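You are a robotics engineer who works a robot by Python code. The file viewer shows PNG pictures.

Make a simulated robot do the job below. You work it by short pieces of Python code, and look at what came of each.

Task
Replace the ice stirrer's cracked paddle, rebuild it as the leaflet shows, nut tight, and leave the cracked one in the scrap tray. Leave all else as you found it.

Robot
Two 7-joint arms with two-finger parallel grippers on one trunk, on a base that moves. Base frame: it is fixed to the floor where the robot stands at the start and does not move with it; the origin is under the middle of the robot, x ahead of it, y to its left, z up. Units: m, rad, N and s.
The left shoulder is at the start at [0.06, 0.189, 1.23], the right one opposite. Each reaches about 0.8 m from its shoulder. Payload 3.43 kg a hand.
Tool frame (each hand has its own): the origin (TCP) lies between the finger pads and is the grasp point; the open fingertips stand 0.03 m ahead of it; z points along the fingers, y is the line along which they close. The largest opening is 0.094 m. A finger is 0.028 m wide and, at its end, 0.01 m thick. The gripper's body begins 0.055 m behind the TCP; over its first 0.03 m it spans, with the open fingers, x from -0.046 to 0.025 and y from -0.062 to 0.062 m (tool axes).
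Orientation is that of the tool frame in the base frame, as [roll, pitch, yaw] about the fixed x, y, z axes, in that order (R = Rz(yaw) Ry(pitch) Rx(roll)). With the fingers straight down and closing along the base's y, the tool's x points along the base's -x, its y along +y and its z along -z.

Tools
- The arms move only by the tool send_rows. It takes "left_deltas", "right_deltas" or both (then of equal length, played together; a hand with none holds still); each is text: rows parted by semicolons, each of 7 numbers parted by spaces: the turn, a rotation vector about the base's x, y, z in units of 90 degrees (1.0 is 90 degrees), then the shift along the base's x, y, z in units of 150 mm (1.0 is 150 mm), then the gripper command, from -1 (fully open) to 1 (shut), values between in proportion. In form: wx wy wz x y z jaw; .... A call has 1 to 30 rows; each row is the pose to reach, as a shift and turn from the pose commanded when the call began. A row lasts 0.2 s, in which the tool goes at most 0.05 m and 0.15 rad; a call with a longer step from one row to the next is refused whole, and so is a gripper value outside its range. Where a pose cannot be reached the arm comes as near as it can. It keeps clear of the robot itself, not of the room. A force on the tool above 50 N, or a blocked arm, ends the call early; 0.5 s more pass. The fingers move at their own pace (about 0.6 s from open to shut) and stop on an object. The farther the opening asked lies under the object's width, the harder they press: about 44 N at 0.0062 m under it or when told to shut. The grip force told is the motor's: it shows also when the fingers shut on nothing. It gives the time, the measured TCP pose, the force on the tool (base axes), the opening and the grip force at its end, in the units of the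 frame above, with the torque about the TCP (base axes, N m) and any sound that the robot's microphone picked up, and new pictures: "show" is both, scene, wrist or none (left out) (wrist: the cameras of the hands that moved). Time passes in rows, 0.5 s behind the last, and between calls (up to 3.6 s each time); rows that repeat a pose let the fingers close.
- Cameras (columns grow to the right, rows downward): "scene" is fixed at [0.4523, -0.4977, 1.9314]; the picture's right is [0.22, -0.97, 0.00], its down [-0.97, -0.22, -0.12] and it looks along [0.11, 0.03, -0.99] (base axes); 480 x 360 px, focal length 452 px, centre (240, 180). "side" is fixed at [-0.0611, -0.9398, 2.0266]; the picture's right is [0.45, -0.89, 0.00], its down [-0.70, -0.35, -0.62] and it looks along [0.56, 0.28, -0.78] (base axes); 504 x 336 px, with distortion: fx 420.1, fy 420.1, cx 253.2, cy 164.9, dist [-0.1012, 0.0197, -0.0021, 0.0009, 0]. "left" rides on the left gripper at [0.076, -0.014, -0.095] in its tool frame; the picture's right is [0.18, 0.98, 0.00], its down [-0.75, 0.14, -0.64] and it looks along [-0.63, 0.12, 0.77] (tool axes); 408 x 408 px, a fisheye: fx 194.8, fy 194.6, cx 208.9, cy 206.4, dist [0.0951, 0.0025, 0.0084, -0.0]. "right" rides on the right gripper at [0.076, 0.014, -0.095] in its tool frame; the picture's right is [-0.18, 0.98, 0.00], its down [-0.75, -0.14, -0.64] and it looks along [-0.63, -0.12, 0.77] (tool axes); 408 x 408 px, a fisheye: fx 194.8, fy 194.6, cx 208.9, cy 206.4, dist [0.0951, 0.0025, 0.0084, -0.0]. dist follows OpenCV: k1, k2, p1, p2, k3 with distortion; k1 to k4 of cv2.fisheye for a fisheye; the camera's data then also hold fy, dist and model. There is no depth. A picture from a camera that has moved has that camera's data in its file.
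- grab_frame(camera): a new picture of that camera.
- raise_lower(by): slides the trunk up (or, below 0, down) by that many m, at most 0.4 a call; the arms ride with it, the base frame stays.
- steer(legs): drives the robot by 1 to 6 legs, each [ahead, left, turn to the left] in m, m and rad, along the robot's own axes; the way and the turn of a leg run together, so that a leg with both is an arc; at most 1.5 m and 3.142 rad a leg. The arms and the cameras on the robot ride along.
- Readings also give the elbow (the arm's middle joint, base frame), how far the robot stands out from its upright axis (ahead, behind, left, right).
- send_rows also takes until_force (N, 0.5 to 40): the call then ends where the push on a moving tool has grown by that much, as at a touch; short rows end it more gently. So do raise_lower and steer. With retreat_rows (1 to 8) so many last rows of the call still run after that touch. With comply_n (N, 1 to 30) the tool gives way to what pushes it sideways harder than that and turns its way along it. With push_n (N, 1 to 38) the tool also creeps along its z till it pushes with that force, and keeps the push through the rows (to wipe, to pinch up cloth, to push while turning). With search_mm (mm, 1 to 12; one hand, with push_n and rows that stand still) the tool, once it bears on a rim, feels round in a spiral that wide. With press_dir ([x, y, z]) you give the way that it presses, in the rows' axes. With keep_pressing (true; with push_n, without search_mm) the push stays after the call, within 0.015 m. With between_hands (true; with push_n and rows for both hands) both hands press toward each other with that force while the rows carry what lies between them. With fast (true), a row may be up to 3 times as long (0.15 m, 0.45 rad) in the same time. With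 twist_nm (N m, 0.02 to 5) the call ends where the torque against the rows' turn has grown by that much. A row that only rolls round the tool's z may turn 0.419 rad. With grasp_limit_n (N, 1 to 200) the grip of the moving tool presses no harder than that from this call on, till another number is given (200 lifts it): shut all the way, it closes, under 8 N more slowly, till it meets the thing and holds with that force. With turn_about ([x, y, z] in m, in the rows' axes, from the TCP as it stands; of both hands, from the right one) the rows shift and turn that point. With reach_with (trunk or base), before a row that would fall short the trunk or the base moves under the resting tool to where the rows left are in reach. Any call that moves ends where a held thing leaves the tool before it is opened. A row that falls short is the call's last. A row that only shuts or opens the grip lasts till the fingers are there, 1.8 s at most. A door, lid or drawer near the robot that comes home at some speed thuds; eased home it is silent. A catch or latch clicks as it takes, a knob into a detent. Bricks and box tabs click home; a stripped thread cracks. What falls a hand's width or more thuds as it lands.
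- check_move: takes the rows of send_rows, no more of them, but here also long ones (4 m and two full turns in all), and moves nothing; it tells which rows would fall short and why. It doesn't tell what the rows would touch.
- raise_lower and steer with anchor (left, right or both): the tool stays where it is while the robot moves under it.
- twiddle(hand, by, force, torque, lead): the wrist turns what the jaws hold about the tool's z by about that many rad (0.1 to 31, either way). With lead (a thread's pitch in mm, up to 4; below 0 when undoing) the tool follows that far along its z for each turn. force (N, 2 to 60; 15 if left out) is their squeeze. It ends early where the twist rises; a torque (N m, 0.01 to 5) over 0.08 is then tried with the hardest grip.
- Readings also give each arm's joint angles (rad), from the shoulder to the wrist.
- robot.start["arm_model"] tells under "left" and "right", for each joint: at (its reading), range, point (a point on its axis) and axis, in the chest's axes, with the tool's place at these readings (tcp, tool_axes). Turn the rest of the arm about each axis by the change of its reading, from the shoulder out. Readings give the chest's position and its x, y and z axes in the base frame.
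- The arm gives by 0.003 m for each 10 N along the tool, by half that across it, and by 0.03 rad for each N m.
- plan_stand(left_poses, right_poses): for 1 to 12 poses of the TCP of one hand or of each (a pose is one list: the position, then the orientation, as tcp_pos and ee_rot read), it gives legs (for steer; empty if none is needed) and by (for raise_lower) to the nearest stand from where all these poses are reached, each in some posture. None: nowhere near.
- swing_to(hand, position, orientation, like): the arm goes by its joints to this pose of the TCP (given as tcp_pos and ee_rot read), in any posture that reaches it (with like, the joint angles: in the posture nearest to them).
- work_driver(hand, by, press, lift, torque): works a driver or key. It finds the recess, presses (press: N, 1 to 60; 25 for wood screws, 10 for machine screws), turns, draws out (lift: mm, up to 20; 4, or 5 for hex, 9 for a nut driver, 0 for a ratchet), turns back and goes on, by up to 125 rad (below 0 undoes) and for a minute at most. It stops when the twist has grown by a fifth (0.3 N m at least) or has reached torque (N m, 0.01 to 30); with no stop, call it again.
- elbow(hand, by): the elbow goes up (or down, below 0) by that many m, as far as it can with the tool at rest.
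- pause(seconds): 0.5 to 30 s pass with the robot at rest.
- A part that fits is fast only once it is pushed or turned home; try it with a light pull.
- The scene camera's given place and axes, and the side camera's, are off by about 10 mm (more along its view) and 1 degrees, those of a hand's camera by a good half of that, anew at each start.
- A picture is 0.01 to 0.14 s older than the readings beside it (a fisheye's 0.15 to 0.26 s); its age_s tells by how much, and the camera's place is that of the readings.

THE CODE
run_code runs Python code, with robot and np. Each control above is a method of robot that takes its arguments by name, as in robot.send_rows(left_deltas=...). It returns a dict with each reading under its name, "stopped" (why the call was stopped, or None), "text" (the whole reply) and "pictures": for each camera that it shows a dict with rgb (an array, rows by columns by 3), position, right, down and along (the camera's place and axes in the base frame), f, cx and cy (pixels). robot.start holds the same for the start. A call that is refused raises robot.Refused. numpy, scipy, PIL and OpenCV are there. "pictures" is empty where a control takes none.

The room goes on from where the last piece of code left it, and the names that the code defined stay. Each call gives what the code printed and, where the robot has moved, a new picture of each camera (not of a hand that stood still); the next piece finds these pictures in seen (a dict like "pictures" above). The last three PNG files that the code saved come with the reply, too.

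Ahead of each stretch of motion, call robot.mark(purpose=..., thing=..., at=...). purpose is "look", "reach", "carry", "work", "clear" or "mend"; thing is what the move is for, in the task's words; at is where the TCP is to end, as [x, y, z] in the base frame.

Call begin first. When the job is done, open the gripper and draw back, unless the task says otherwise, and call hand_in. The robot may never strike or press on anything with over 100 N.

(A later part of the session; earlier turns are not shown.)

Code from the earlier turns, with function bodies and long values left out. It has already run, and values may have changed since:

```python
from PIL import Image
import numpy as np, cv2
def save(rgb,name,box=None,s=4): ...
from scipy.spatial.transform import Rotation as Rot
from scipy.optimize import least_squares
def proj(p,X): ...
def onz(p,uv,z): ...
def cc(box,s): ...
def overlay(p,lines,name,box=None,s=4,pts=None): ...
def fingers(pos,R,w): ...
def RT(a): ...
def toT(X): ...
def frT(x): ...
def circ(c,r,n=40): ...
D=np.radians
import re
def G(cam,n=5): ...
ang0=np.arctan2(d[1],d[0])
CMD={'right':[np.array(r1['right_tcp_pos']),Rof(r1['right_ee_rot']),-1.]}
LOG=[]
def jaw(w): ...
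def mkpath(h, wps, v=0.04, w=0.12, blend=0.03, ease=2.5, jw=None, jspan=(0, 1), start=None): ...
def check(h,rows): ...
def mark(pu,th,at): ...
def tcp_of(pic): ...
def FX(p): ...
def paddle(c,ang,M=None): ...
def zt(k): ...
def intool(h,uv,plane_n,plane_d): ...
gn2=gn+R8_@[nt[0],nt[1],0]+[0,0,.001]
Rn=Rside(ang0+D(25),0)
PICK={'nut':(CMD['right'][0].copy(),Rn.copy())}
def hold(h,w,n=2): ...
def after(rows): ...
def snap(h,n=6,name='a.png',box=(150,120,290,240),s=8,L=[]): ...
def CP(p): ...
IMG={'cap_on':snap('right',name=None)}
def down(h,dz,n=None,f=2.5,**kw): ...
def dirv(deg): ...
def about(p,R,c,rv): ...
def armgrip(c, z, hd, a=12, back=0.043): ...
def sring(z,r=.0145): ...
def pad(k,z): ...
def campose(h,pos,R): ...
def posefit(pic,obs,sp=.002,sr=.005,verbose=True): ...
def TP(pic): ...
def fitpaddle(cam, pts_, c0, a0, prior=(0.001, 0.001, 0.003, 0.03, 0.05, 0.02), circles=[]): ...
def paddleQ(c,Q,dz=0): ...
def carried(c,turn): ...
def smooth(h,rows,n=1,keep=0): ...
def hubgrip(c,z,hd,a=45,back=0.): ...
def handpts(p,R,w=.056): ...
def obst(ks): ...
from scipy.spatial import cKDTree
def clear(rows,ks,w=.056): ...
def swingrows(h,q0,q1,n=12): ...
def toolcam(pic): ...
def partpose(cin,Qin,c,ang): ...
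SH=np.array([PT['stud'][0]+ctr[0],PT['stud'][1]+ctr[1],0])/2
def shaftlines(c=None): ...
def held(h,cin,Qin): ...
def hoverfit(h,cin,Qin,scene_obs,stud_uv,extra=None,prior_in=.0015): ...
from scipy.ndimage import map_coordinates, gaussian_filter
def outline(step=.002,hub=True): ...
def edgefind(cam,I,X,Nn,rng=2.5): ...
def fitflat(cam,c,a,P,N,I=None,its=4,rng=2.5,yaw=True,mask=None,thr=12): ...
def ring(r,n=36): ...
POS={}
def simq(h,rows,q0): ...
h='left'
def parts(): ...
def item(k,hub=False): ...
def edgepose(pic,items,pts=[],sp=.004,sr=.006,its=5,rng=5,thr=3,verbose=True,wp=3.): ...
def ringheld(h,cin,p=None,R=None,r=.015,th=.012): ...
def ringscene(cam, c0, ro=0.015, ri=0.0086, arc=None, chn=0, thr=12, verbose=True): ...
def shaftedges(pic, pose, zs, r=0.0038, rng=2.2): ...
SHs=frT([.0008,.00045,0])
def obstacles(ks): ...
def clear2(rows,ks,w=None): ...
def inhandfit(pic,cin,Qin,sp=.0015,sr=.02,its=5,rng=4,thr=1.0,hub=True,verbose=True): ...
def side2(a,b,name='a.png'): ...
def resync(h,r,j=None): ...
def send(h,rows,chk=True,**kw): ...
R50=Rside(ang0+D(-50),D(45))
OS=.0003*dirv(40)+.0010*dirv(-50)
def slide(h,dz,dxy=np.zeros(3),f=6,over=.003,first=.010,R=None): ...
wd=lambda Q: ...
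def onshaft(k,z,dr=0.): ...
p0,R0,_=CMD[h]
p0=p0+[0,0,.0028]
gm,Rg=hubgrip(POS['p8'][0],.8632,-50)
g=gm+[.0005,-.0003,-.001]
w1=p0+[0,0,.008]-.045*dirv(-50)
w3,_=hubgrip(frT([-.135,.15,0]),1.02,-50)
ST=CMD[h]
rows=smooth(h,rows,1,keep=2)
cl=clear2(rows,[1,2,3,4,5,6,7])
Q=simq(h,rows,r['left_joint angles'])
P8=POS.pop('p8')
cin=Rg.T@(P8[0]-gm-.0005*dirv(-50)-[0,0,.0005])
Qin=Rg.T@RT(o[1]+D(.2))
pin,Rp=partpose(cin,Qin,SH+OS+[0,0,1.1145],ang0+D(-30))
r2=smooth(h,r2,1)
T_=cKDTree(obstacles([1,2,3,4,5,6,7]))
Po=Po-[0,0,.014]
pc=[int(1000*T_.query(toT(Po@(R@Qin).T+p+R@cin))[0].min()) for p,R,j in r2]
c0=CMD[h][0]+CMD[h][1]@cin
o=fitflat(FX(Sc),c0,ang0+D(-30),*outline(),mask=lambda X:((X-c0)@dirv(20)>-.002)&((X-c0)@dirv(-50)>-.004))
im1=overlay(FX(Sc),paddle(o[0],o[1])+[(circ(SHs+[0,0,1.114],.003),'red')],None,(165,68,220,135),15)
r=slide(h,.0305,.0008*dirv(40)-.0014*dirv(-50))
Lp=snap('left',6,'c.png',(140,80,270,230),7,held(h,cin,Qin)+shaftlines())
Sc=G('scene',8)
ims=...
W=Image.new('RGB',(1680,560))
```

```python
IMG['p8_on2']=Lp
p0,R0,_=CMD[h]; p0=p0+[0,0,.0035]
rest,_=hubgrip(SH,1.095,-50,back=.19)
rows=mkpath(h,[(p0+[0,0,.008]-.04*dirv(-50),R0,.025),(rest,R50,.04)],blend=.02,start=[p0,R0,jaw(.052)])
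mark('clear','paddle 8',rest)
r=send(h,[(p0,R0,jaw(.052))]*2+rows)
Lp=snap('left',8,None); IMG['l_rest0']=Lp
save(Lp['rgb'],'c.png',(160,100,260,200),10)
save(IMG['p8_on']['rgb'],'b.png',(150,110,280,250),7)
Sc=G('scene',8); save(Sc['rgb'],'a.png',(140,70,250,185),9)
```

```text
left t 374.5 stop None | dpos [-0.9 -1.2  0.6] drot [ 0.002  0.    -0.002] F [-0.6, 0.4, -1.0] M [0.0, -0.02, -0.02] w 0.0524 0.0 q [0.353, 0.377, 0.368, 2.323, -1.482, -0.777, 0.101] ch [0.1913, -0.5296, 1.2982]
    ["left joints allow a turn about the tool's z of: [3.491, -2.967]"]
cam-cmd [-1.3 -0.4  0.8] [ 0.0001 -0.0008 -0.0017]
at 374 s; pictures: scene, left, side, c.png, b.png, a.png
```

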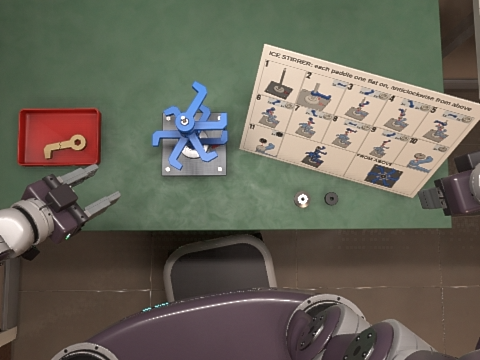

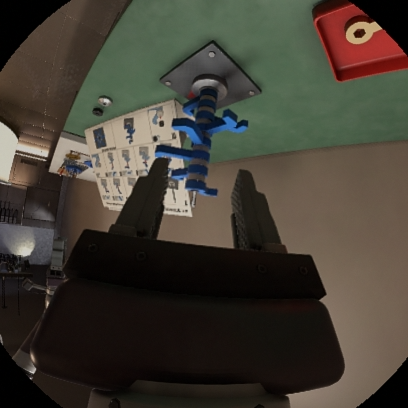

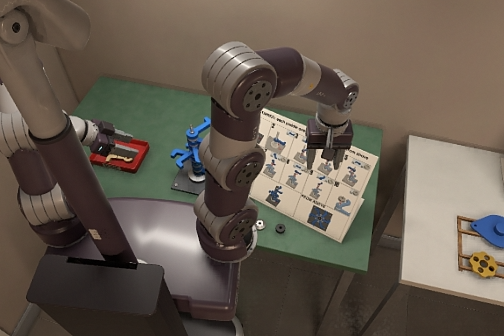

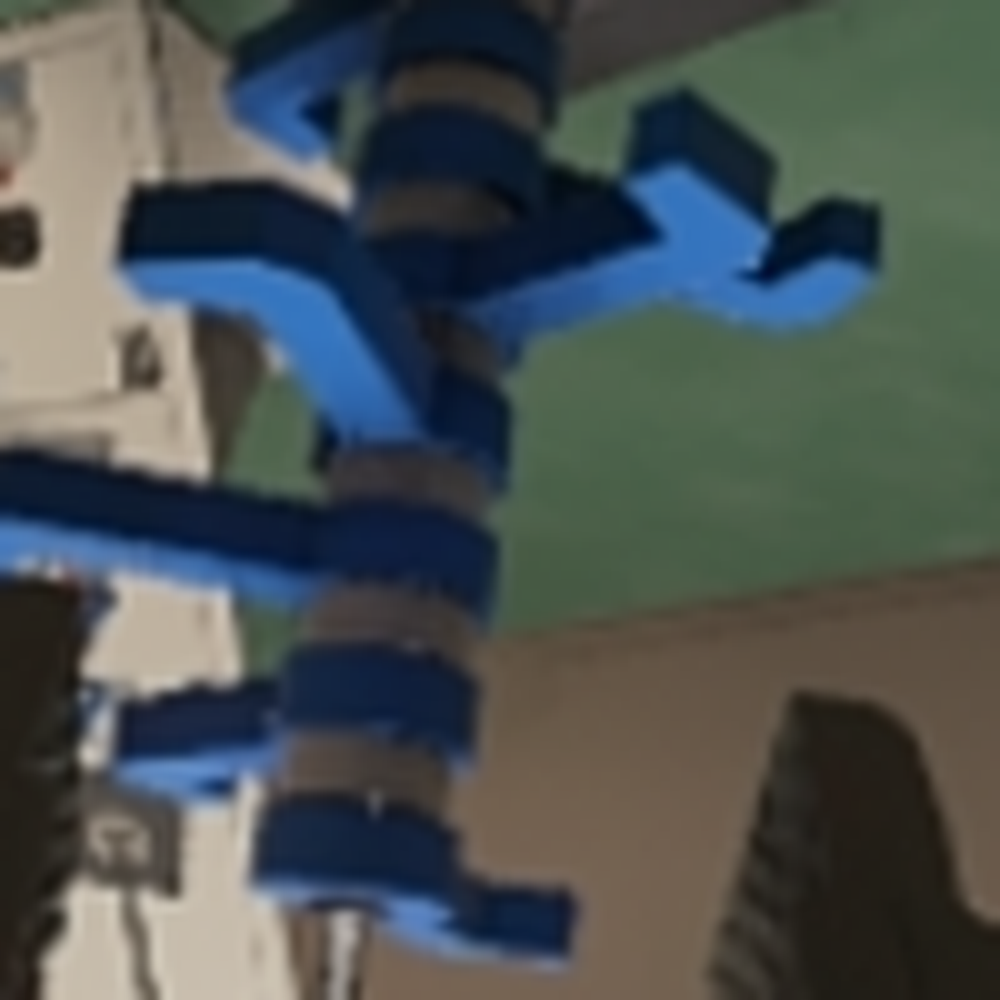

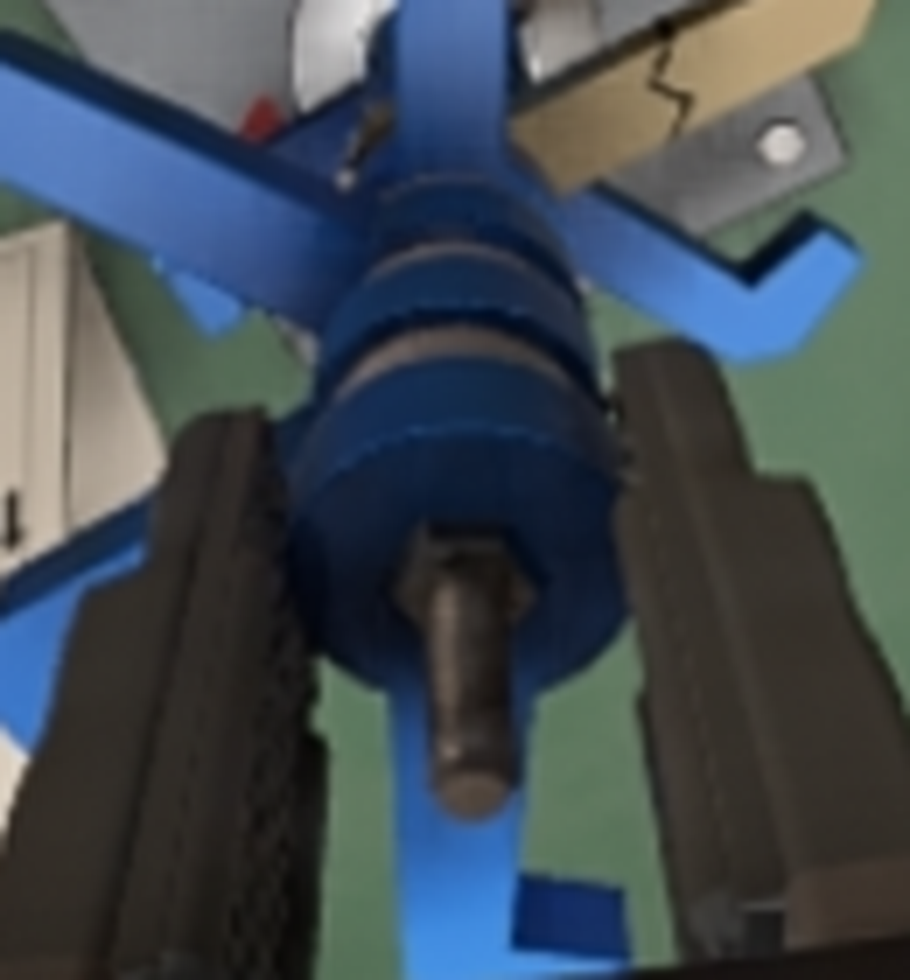

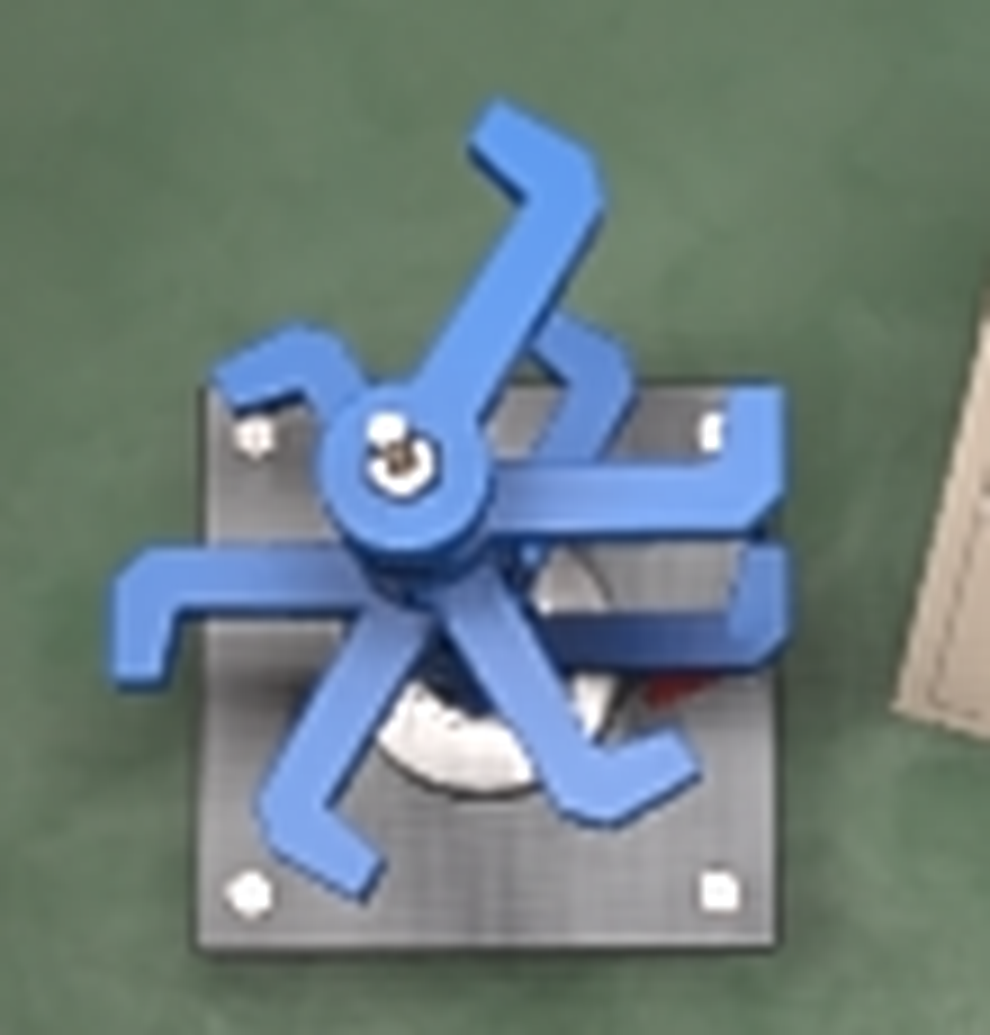

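```python
cam=FX(Sc); f_=cc((285,180),20)
cC=onz(cam,f_(357,381),.877); cN=onz(cam,f_(938,372),.872)
print('cap',toT(cC),cC,PICK['cap'][0]); print('nut',toT(cN),cN,PICK['nut'][0])
o=fitflat(cam,cN,0,*ring(.0145),I=-gaussian_filter(Sc['rgb'][...,1].astype(float),.5),yaw=False,mask=lambda X:(X-cN)@dirv(-70)>0,thr=5); print(toT(o[0]),o[2:])
def capl(c,R=np.eye(3),H=.0175,hs=.008,rt=.0105,rh=.0043):
    f=lambda z,r:circ([0,0,z],r)@R.T+c
    return [(f(0,.019),'cyan'),(f(hs,.019),'yellow'),(f(H,rt),'yellow'),(f(H,rh),'red')]
Rdn=np.diag([-1.,1,-1])
ims=[]
for k,x,z in (('cap_tab',.0035,.030),('cap_air',.0015,.028),('cap_on',.0015,.028)):
    ims.append(overlay(toolcam(IMG[k]),capl(np.array([x,0,z]),Rdn),None,(175,145,255,225),7))
W=Image.new('RGB',(1680,560)); [W.paste(im,(560*i,0)) for i,im in enumerate(ims)]; W.save('b.png')
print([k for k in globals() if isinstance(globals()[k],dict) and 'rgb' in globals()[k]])
```

```text
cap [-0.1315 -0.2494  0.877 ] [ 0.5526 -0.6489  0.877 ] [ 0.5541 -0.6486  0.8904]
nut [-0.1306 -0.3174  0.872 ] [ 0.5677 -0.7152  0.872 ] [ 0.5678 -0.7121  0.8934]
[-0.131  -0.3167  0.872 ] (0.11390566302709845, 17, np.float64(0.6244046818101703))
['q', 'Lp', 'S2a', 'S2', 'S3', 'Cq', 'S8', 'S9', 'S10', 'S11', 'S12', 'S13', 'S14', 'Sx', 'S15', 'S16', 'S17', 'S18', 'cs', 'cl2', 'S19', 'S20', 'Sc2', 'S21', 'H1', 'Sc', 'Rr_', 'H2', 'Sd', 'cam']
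at 374 s; pictures: b.png
```

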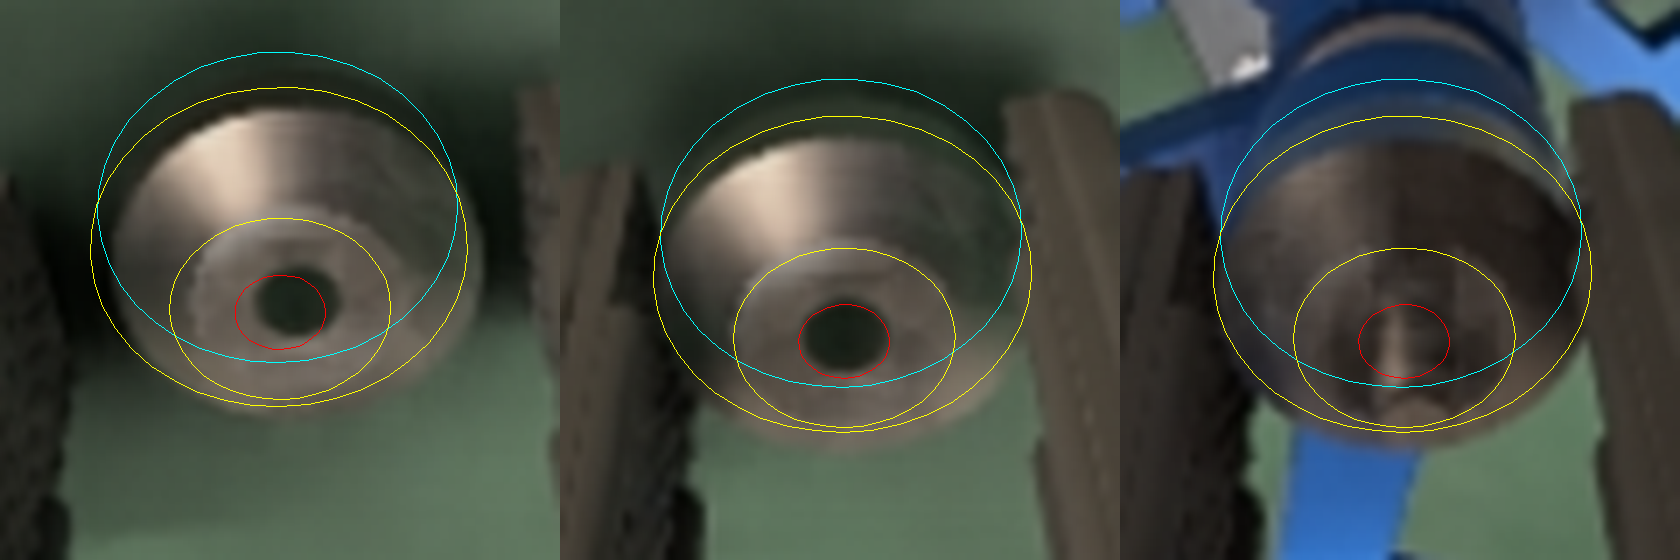

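```python
f_=cc((175,145),7); tc=toolcam(IMG['cap_on'])
for z in (-.001,0,.001): print('stud tip',z,np.round(intool('right',np.array(f_(291,420)),[0,0,1],z),4))
def ext(c,r):
    u=(proj(tc,circ(c,r,360))-[175,145])*7; return np.array([u[:,0].min(),u[:,0].max(),u[:,1].min(),u[:,1].max()])
def f(x):
    xa,ya,za,xt,yt,hs,H,rt,rh=x; r=[]
    # in the air (za: bottom), on the table (bottom at .0302)
    r+=list(ext([xa,ya,za-hs],.019)[[0,2,3]]-[97,135,452])+[ext([xa,ya,za],.019)[2]-100]+list(ext([xa,ya,za-H],rh)-[243,327,295,374])+list(ext([xa,ya,za-H],rt)[[0,2]]-[172,236])
    r+=list(ext([xt,yt,.0302-hs],.019)-[110,483,109,418])+[ext([xt,yt,.0302],.019)[2]-72]+list(ext([xt,yt,.0302-H],rh)-[256,340,264,338])+list(ext([xt,yt,.0302-H],rt)[[0,1,2]]-[187,408,206])
    return np.r_[np.array(r)/3,(za-.0288)/.001]
s=least_squares(f,[0,0,.028,.002,0,.008,.014,.011,.004],x_scale=.01); print(np.round(s.x*1000,1),np.round(s.fun,1))
CAP=dict(hs=s.x[5],H=s.x[6],rt=s.x[7],rh=s.x[8]); captab=s.x[3:5]
print('cap in right CMD frame',PICK['cap'][0]+PICK['cap'][1]@[*captab,.03],'scene',onz(cam,cc((285,180),20)(357,381),.86+CAP['H']))
print(gn2,Rn,CMD['right'])
```

```text
stud tip -0.001 [ 0.0013  0.0004 -0.001 ]
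stud tip 0 [0.0005 0.0002 0.    ]
stud tip 0.001 [-0.0003  0.0001  0.001 ]
[-0.6 -0.2 27.6  1.   1.4  7.9 12.7 11.   4.3] [-0.3  0.9 -1.   0.2 -0.6  0.7  0.7 -1.8  0.2  0.6 -0.1  0.  -0.7  0.8 -0.2 -0.6  0.5  0.6 -0.  -0.3  0.4 -0.1 -1.2]
cap in right CMD frame [ 0.553  -0.6472  0.8604] scene [ 0.553  -0.6496  0.8727]
[ 0.6276 -0.375   1.1368] [[-0.7971 -0.6039  0.    ]
 [-0.6039  0.7971  0.    ]
 [-0.      0.     -1.    ]] [array([ 0.5661, -0.8   ,  1.27  ]), array([[-0.89  , -0.4559,  0.    ],
       [-0.4559,  0.89  ,  0.    ],
       [-0.    ,  0.    , -1.    ]]), -0.1063829787234043]
at 374 s; pictures: none, as the robot has not moved
```

```python
for k in ['S2a','S3','S8','S9','S10','S11','S12','S13','S14','Sx','S15','S16','S17','S18','S19','S20','S21','H1','H2','Rr_']:
    p=globals()[k]; print(k,p.get('cam'),np.round(p['position'],3),np.round(p['cmd'][0],4) if 'cmd' in p else None,p.get('stand'))
for x in LOG[:14]: print(x[0],np.round(x[1],4),x[3]['clock'],x[3][x[0]+'_gripper_width'],x[3][x[0]+'_force'])
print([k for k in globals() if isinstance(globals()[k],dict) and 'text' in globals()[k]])
```

```text
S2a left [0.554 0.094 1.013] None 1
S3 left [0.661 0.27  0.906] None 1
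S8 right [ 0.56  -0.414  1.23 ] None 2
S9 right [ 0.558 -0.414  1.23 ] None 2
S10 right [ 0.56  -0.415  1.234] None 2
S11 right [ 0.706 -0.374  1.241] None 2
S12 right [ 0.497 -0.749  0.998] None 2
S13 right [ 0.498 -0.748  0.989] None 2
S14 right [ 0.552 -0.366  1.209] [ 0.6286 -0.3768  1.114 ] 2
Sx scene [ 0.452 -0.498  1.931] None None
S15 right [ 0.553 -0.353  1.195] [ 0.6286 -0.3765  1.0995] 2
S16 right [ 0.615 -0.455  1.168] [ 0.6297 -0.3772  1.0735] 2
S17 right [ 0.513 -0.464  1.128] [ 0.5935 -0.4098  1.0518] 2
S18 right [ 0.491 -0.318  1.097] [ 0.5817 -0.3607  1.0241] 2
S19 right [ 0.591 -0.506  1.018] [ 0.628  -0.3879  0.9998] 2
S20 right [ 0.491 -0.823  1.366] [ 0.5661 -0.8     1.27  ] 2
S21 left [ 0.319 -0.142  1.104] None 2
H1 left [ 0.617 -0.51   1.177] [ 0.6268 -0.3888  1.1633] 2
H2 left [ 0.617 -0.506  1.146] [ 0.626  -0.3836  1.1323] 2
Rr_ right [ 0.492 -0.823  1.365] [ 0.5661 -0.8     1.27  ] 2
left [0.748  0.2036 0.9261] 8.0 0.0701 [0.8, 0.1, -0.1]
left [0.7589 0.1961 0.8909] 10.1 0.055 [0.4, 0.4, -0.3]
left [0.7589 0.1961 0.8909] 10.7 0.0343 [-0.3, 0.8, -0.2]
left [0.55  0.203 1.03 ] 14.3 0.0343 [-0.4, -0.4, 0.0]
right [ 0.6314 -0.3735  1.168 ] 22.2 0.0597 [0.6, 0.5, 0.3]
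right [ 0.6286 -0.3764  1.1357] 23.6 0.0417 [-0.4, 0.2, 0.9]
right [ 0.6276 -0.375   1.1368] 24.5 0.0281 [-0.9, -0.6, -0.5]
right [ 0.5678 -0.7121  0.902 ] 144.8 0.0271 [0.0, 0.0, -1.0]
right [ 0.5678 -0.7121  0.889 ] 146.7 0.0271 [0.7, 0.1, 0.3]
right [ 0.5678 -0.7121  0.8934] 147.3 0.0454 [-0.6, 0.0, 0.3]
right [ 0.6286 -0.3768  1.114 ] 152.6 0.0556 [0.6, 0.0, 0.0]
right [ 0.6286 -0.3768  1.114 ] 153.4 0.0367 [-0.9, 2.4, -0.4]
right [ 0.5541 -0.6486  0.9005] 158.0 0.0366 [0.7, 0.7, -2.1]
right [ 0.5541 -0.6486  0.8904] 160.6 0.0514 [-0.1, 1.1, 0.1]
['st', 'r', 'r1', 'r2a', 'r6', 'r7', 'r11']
at 374 s; pictures: none, as the robot has not moved
```

```python
ims=[]
for k in ('S8','S9','S10','S11','S12','S13'):
    p=globals()[k]; print(k,np.round(tcp_of(p)[0],4)); ims.append(Image.fromarray(p['rgb']).crop((170,125,260,225)).resize((495,550),Image.LANCZOS))
W=Image.new('RGB',(1485,1100)); [W.paste(im,(495*(i%3),550*(i//3))) for i,im in enumerate(ims)]; W.save('b.png')
for k in ('r1','r2a','r6','r7','r11'): 
    t=globals()[k]['text']; print(k,[l for l in t.split('\n') if not re.match(r'(left_|right_j|right_el|trunk|robot x|stands|chest)',l)])
```

```text
S8 [ 0.629  -0.3779  1.134 ]
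S9 [ 0.6273 -0.378   1.1346]
S10 [ 0.6284 -0.3759  1.139 ]
S11 [ 0.6276 -0.3763  1.1465]
S12 [ 0.5664 -0.7138  0.9025]
S13 [ 0.5677 -0.7133  0.8935]
r1 ['clock: 2.9', 'right_tcp_pos: [0.4703, -0.5733, 1.1998]', 'right_ee_rot: [3.139, -0.007, -3.136]', 'right_force: [-0.3, 0.3, -0.2]', 'right_moment: [-0.04, 0.0, -0.02]', 'right_gripper_width: 0.094', 'right_finger_force: 0.0']
r2a ['clock: 5.6', 'right_tcp_pos: [0.4673, -0.5737, 1.201]', 'right_ee_rot: [3.139, -0.003, -3.139]', 'right_force: [-0.7, 0.0, 0.3]', 'right_moment: [0.01, 0.01, 0.01]', 'right_gripper_width: 0.094', 'right_finger_force: 0.1']
r6 ['clock: 18.0', 'right_tcp_pos: [0.5941, -0.7787, 1.2623]', 'right_ee_rot: [3.141, 0.0, -2.747]', 'right_force: [0.0, 0.7, -0.6]', 'right_moment: [-0.04, -0.01, 0.03]', 'right_gripper_width: 0.094', 'right_finger_force: 0.0']
r7 ['clock: 22.2', 'right_tcp_pos: [0.6315, -0.376, 1.1685]', 'right_ee_rot: [3.141, -0.003, -2.489]', 'right_force: [0.6, 0.5, 0.3]', 'right_moment: [-0.03, 0.02, -0.02]', 'right_gripper_width: 0.0597', 'right_finger_force: 0.0', "right joints allow a turn about the tool's z of: [2.793, -3.142]"]
r11 ['clock: 139.1', 'right_tcp_pos: [0.6273, -0.3771, 1.146]', 'right_ee_rot: [3.136, 0.008, 0.2]', 'right_force: [0.9, 0.2, 0.6]', 'right_moment: [0.02, -0.02, -0.02]', 'right_gripper_width: 0.0274', 'right_finger_force: 12.3', 'fingers rolled: -15.184', 'strokes: 6', 'stopped: it has come off its thread and is still held']
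at 374 s; pictures: b.png
```

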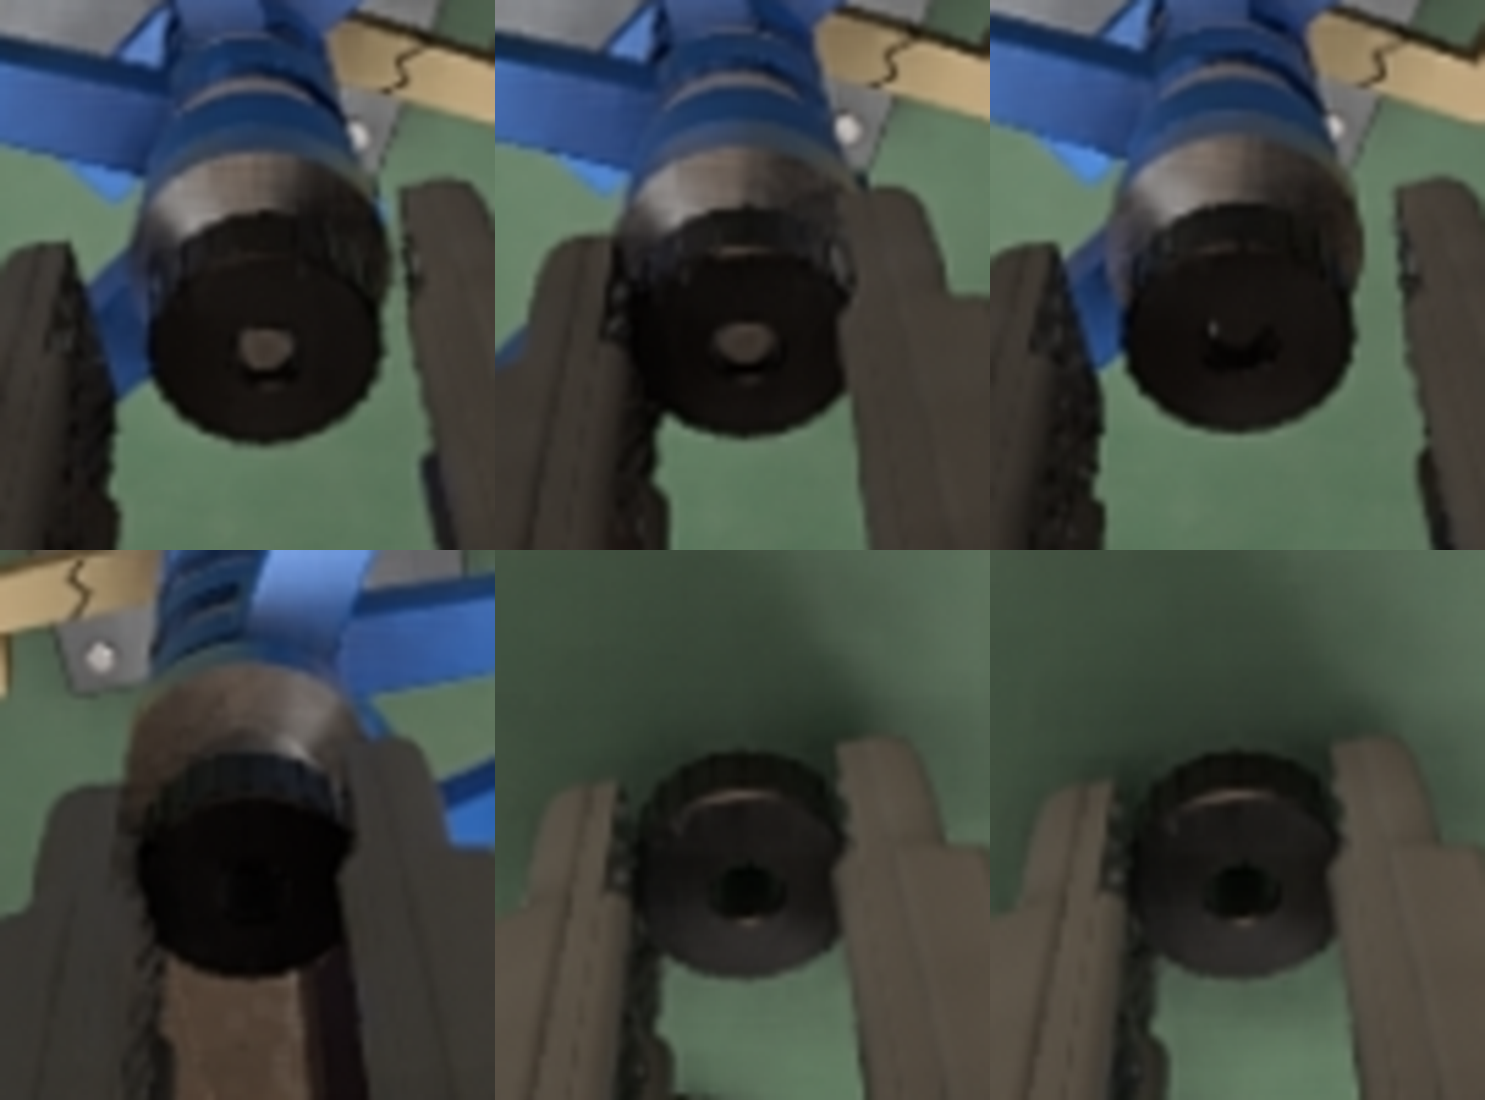

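```python
h='right'; Rcap=PICK['cap'][1]
g=np.array([.5532,-.6474,.892])
rows=mkpath(h,[(g+[0,0,.16],Rcap,.045),(g+[0,0,.022],Rcap,.04),(g,Rcap,.008)],blend=[.08,.01])
rows=smooth(h,rows,1); print(len(rows),clear2(rows,[1,2,3,4,5,6,7,8]))
mark('reach','cap',g)
r=send(h,rows+[(g,Rcap,jaw(.032))]*3)
Rp_=snap('right',6,None); IMG['cap_tab2']=Rp_
def capl(c,R=Rdn):
    f=lambda z,r:circ([0,0,z],r)@R.T+c
    return [(f(0,.019),'cyan'),(f(CAP['hs'],.019),'yellow'),(f(CAP['H'],CAP['rt']),'yellow'),(f(CAP['H'],CAP['rh']),'red')]
overlay(toolcam(Rp_),capl(np.array([0,0,.032])),'c.png',(165,135,265,235),9)
```

```text
15 [238, 224, 205, 184, 165, 147, 130, 113, 95, 76, 62, 57, 56, 56, 56]
right t 379.5 stop None | dpos [-1.3  0.3 -0.3] drot [-0.004  0.002  0.001] F [0.2, -0.1, -0.2] M [-0.02, -0.01, -0.02] w 0.0368 26.2 q [0.248, 0.92, 0.593, 1.95, 0.01, -0.323, 0.098] ch [0.1933, -0.5294, 1.2947]
    ['left_mean force: [-0.07, 0.17, -0.1]', 'right_mean force: [-0.05, -0.16, -0.01]', "right joints allow a turn about the tool's z of: [2.793, -2.967]"]
cam-cmd [-2.1 -0.6 -1.3] [-0.0026 -0.0003  0.0006]
at 380 s; pictures: scene, right, side, c.png
```

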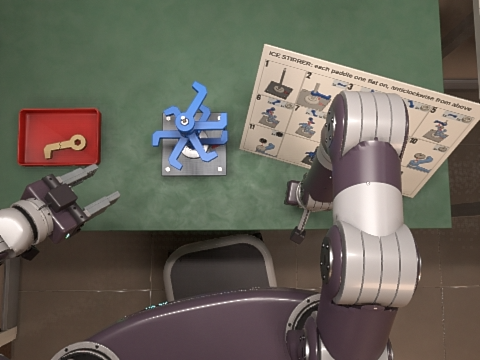

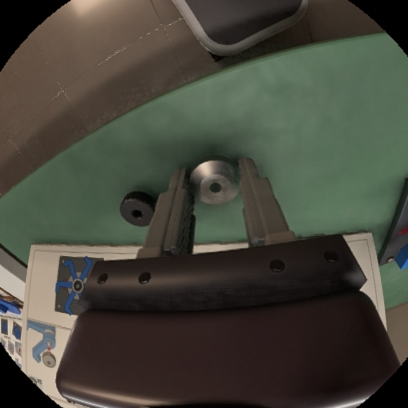

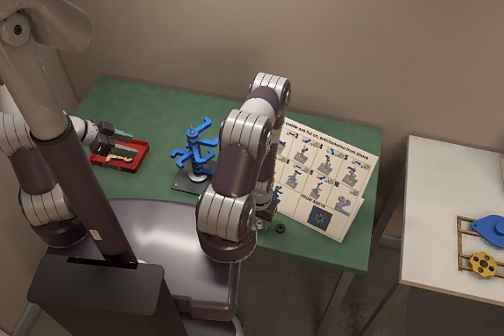

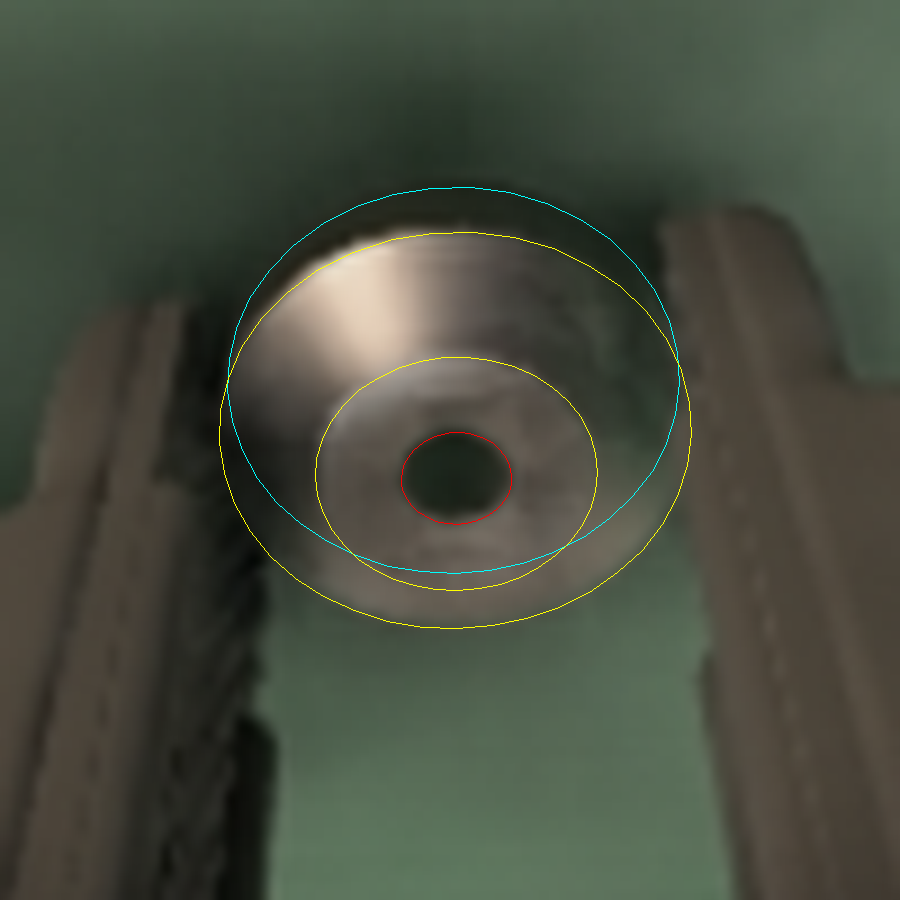

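```python
hv=np.array([.6284,-.3767,1.151])
rows=mkpath(h,[(g+[0,0,.03],Rcap,.02),(g+[0,0.03,.26],Rcap,.045),(hv+[0,0,.022],Rcap,.042),(hv,Rcap,.009)],blend=[.01,.10,.014])
rows=smooth(h,rows,1); cl=clear2(rows,[1,2,3,4,5,6,7,8]); print(len(rows),cl,[np.round(toT(p),3).tolist() for p,R,j in rows[-8:]])
assert min(cl)>12
mark('carry','cap',hv-[0,0,.034])
r=send(h,rows)
Rp_=snap('right',8,None); Lp=snap('left',10,None)
def stackl():
    L=[]
    for k in (5,6,7,8): L+=paddleQ(SH+[0,0,1.0845-.026*(8-k)],RT(ang0+D(-90+60*(k-1)))@Rot.from_euler('y',D(2)).as_matrix())
    return L
cw=CMD[h][0]+Rcap@[.0002,0,.032]
overlay(CP(Rp_),stackl()+capl(cw,np.eye(3)),'c.png',(120,70,310,240),6)
overlay(CP(Lp),shaftlines()[:3]+capl(cw,np.eye(3)),'b.png',(165,175,220,230),18)
```

```text
17 [57, 59, 71, 90, 113, 134, 144, 133, 112, 91, 75, 42, 29, 27, 24, 20, 18] [[-0.072, -0.126, 1.16], [-0.052, -0.09, 1.164], [-0.031, -0.054, 1.168], [-0.014, -0.023, 1.169], [-0.003, -0.004, 1.165], [-0.0, 0.001, 1.159], [-0.0, 0.001, 1.154], [-0.0, 0.001, 1.151]]
right t 384.0 stop None | dpos [-0.8  0.  -0.2] drot [-0.004  0.002  0.001] F [-0.4, -0.5, -0.1] M [0.0, 0.02, -0.01] w 0.0368 26.4 q [-0.386, 0.618, 0.058, 1.693, -0.003, 0.773, 0.745] ch [0.1925, -0.5294, 1.2938]
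    ["right joints allow a turn about the tool's z of: [2.269, -3.665]"]
cam-cmd [-1.6  0.1 -0.6] [-0.0033 -0.0017  0.0031]
cam-cmd [-1.8  0.2 -1. ] [ 0.0005 -0.001  -0.0037]
at 384 s; pictures: scene, right, side, c.png, b.png
```

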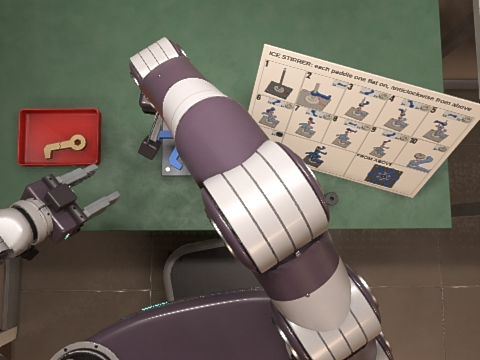

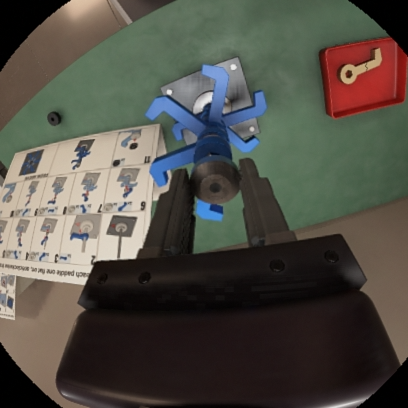

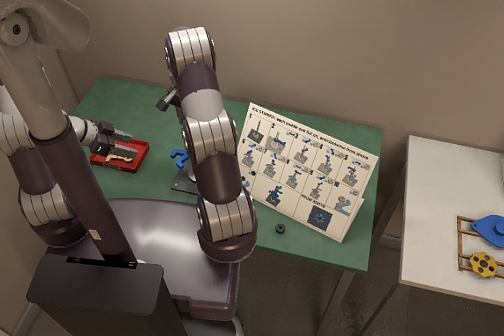

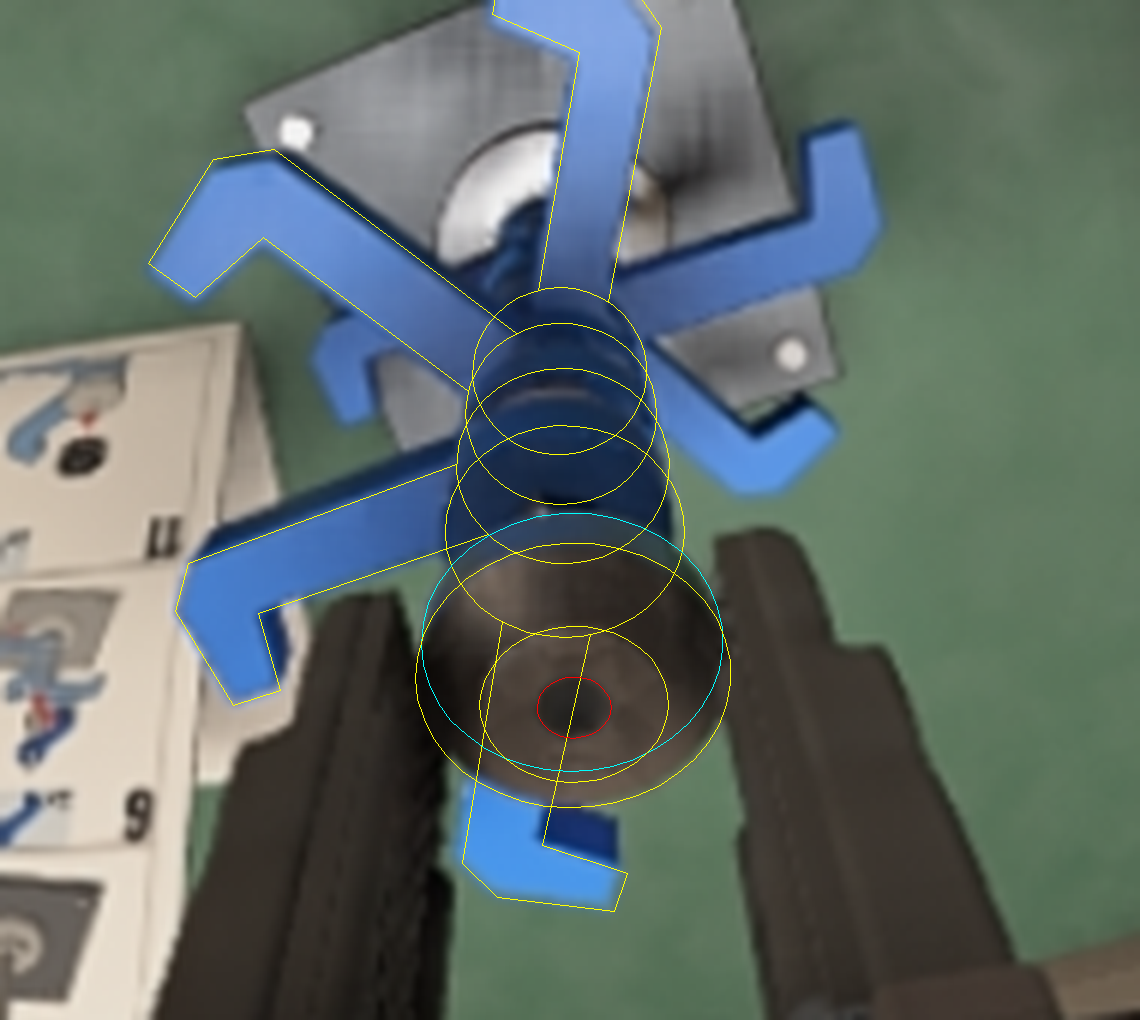

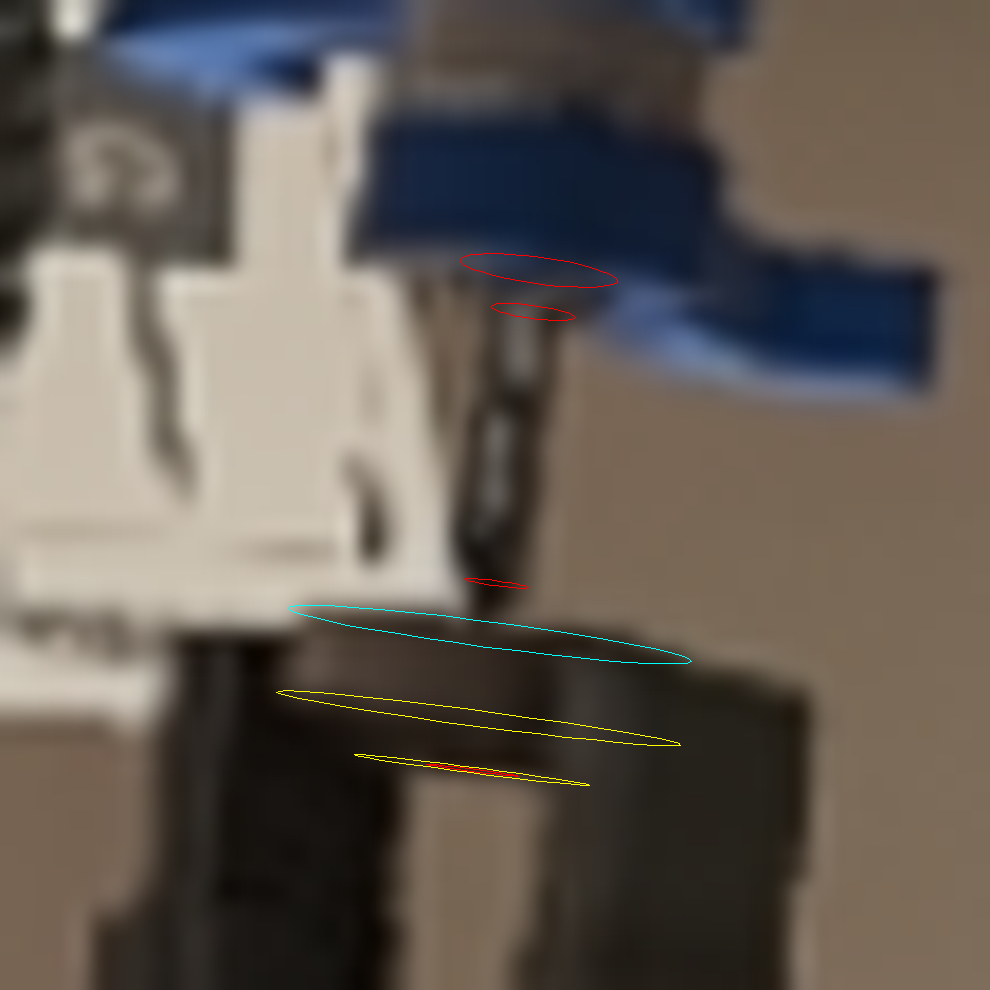

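```python
p0,R0,j0=CMD[h]; d=-.0014*dirv(80)
zs=[0.0003,.001,.002,.003,.0045,.006,.008,.011,.015,.019,.023,.027,.030,.032,.0335,.035,.036]
rows=[(p0+d*min(1,(i+1)/2)+[0,0,-z],R0,j0) for i,z in enumerate(zs)]
mark('carry','cap',p0+d-[0,0,.033])
r=send(h,rows,chk=False,until_force=5)
Rp_=snap('right',8,None); Lp=snap('left',10,None)
cw=CMD[h][0]+Rcap@[.0002,0,.032]; print(cw)
overlay(CP(Rp_),capl(cw,np.eye(3))+shaftlines()[:1],'c.png',(165,135,265,235),9)
overlay(CP(Lp),shaftlines()[:3]+capl(cw,np.eye(3)),'b.png',(165,175,220,230),18)
```

```text
right t 387.7 stop stopped in row 16 (right hand): the force on the tool changed by as much as was asked; the commanded pose now lies on the row's line, as far along as the tool got | dpos [-0.6 -0.7  0.5] drot [-0.004  0.002  0.001] F [-0.4, -0.3, -0.4] M [0.0, 0.02, 0.02] w 0.0368 25.8 q [-0.382, 0.663, 0.091, 1.688, -0.005, 0.7, 0.742] ch [0.1924, -0.5295, 1.2938]
    ["right joints allow a turn about the tool's z of: [2.269, -3.665]", "stopped in row 16 (right hand): the force on the tool changed by as much as was asked; the commanded pose now lies on the row's line, as far along as the tool got"]
STOPPED at [ 0.6285 -0.3781  1.1205] off line 5.734003428616308e-05
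cam-cmd [ 0.7  0.7 -0.5] [-0.0048  0.0008  0.0005]
cam-cmd [-1.7  0.2 -1. ] [ 0.0006 -0.001  -0.0038]
[ 0.6283 -0.3781  1.0885]
at 388 s; pictures: scene, right, side, c.png, b.png
```

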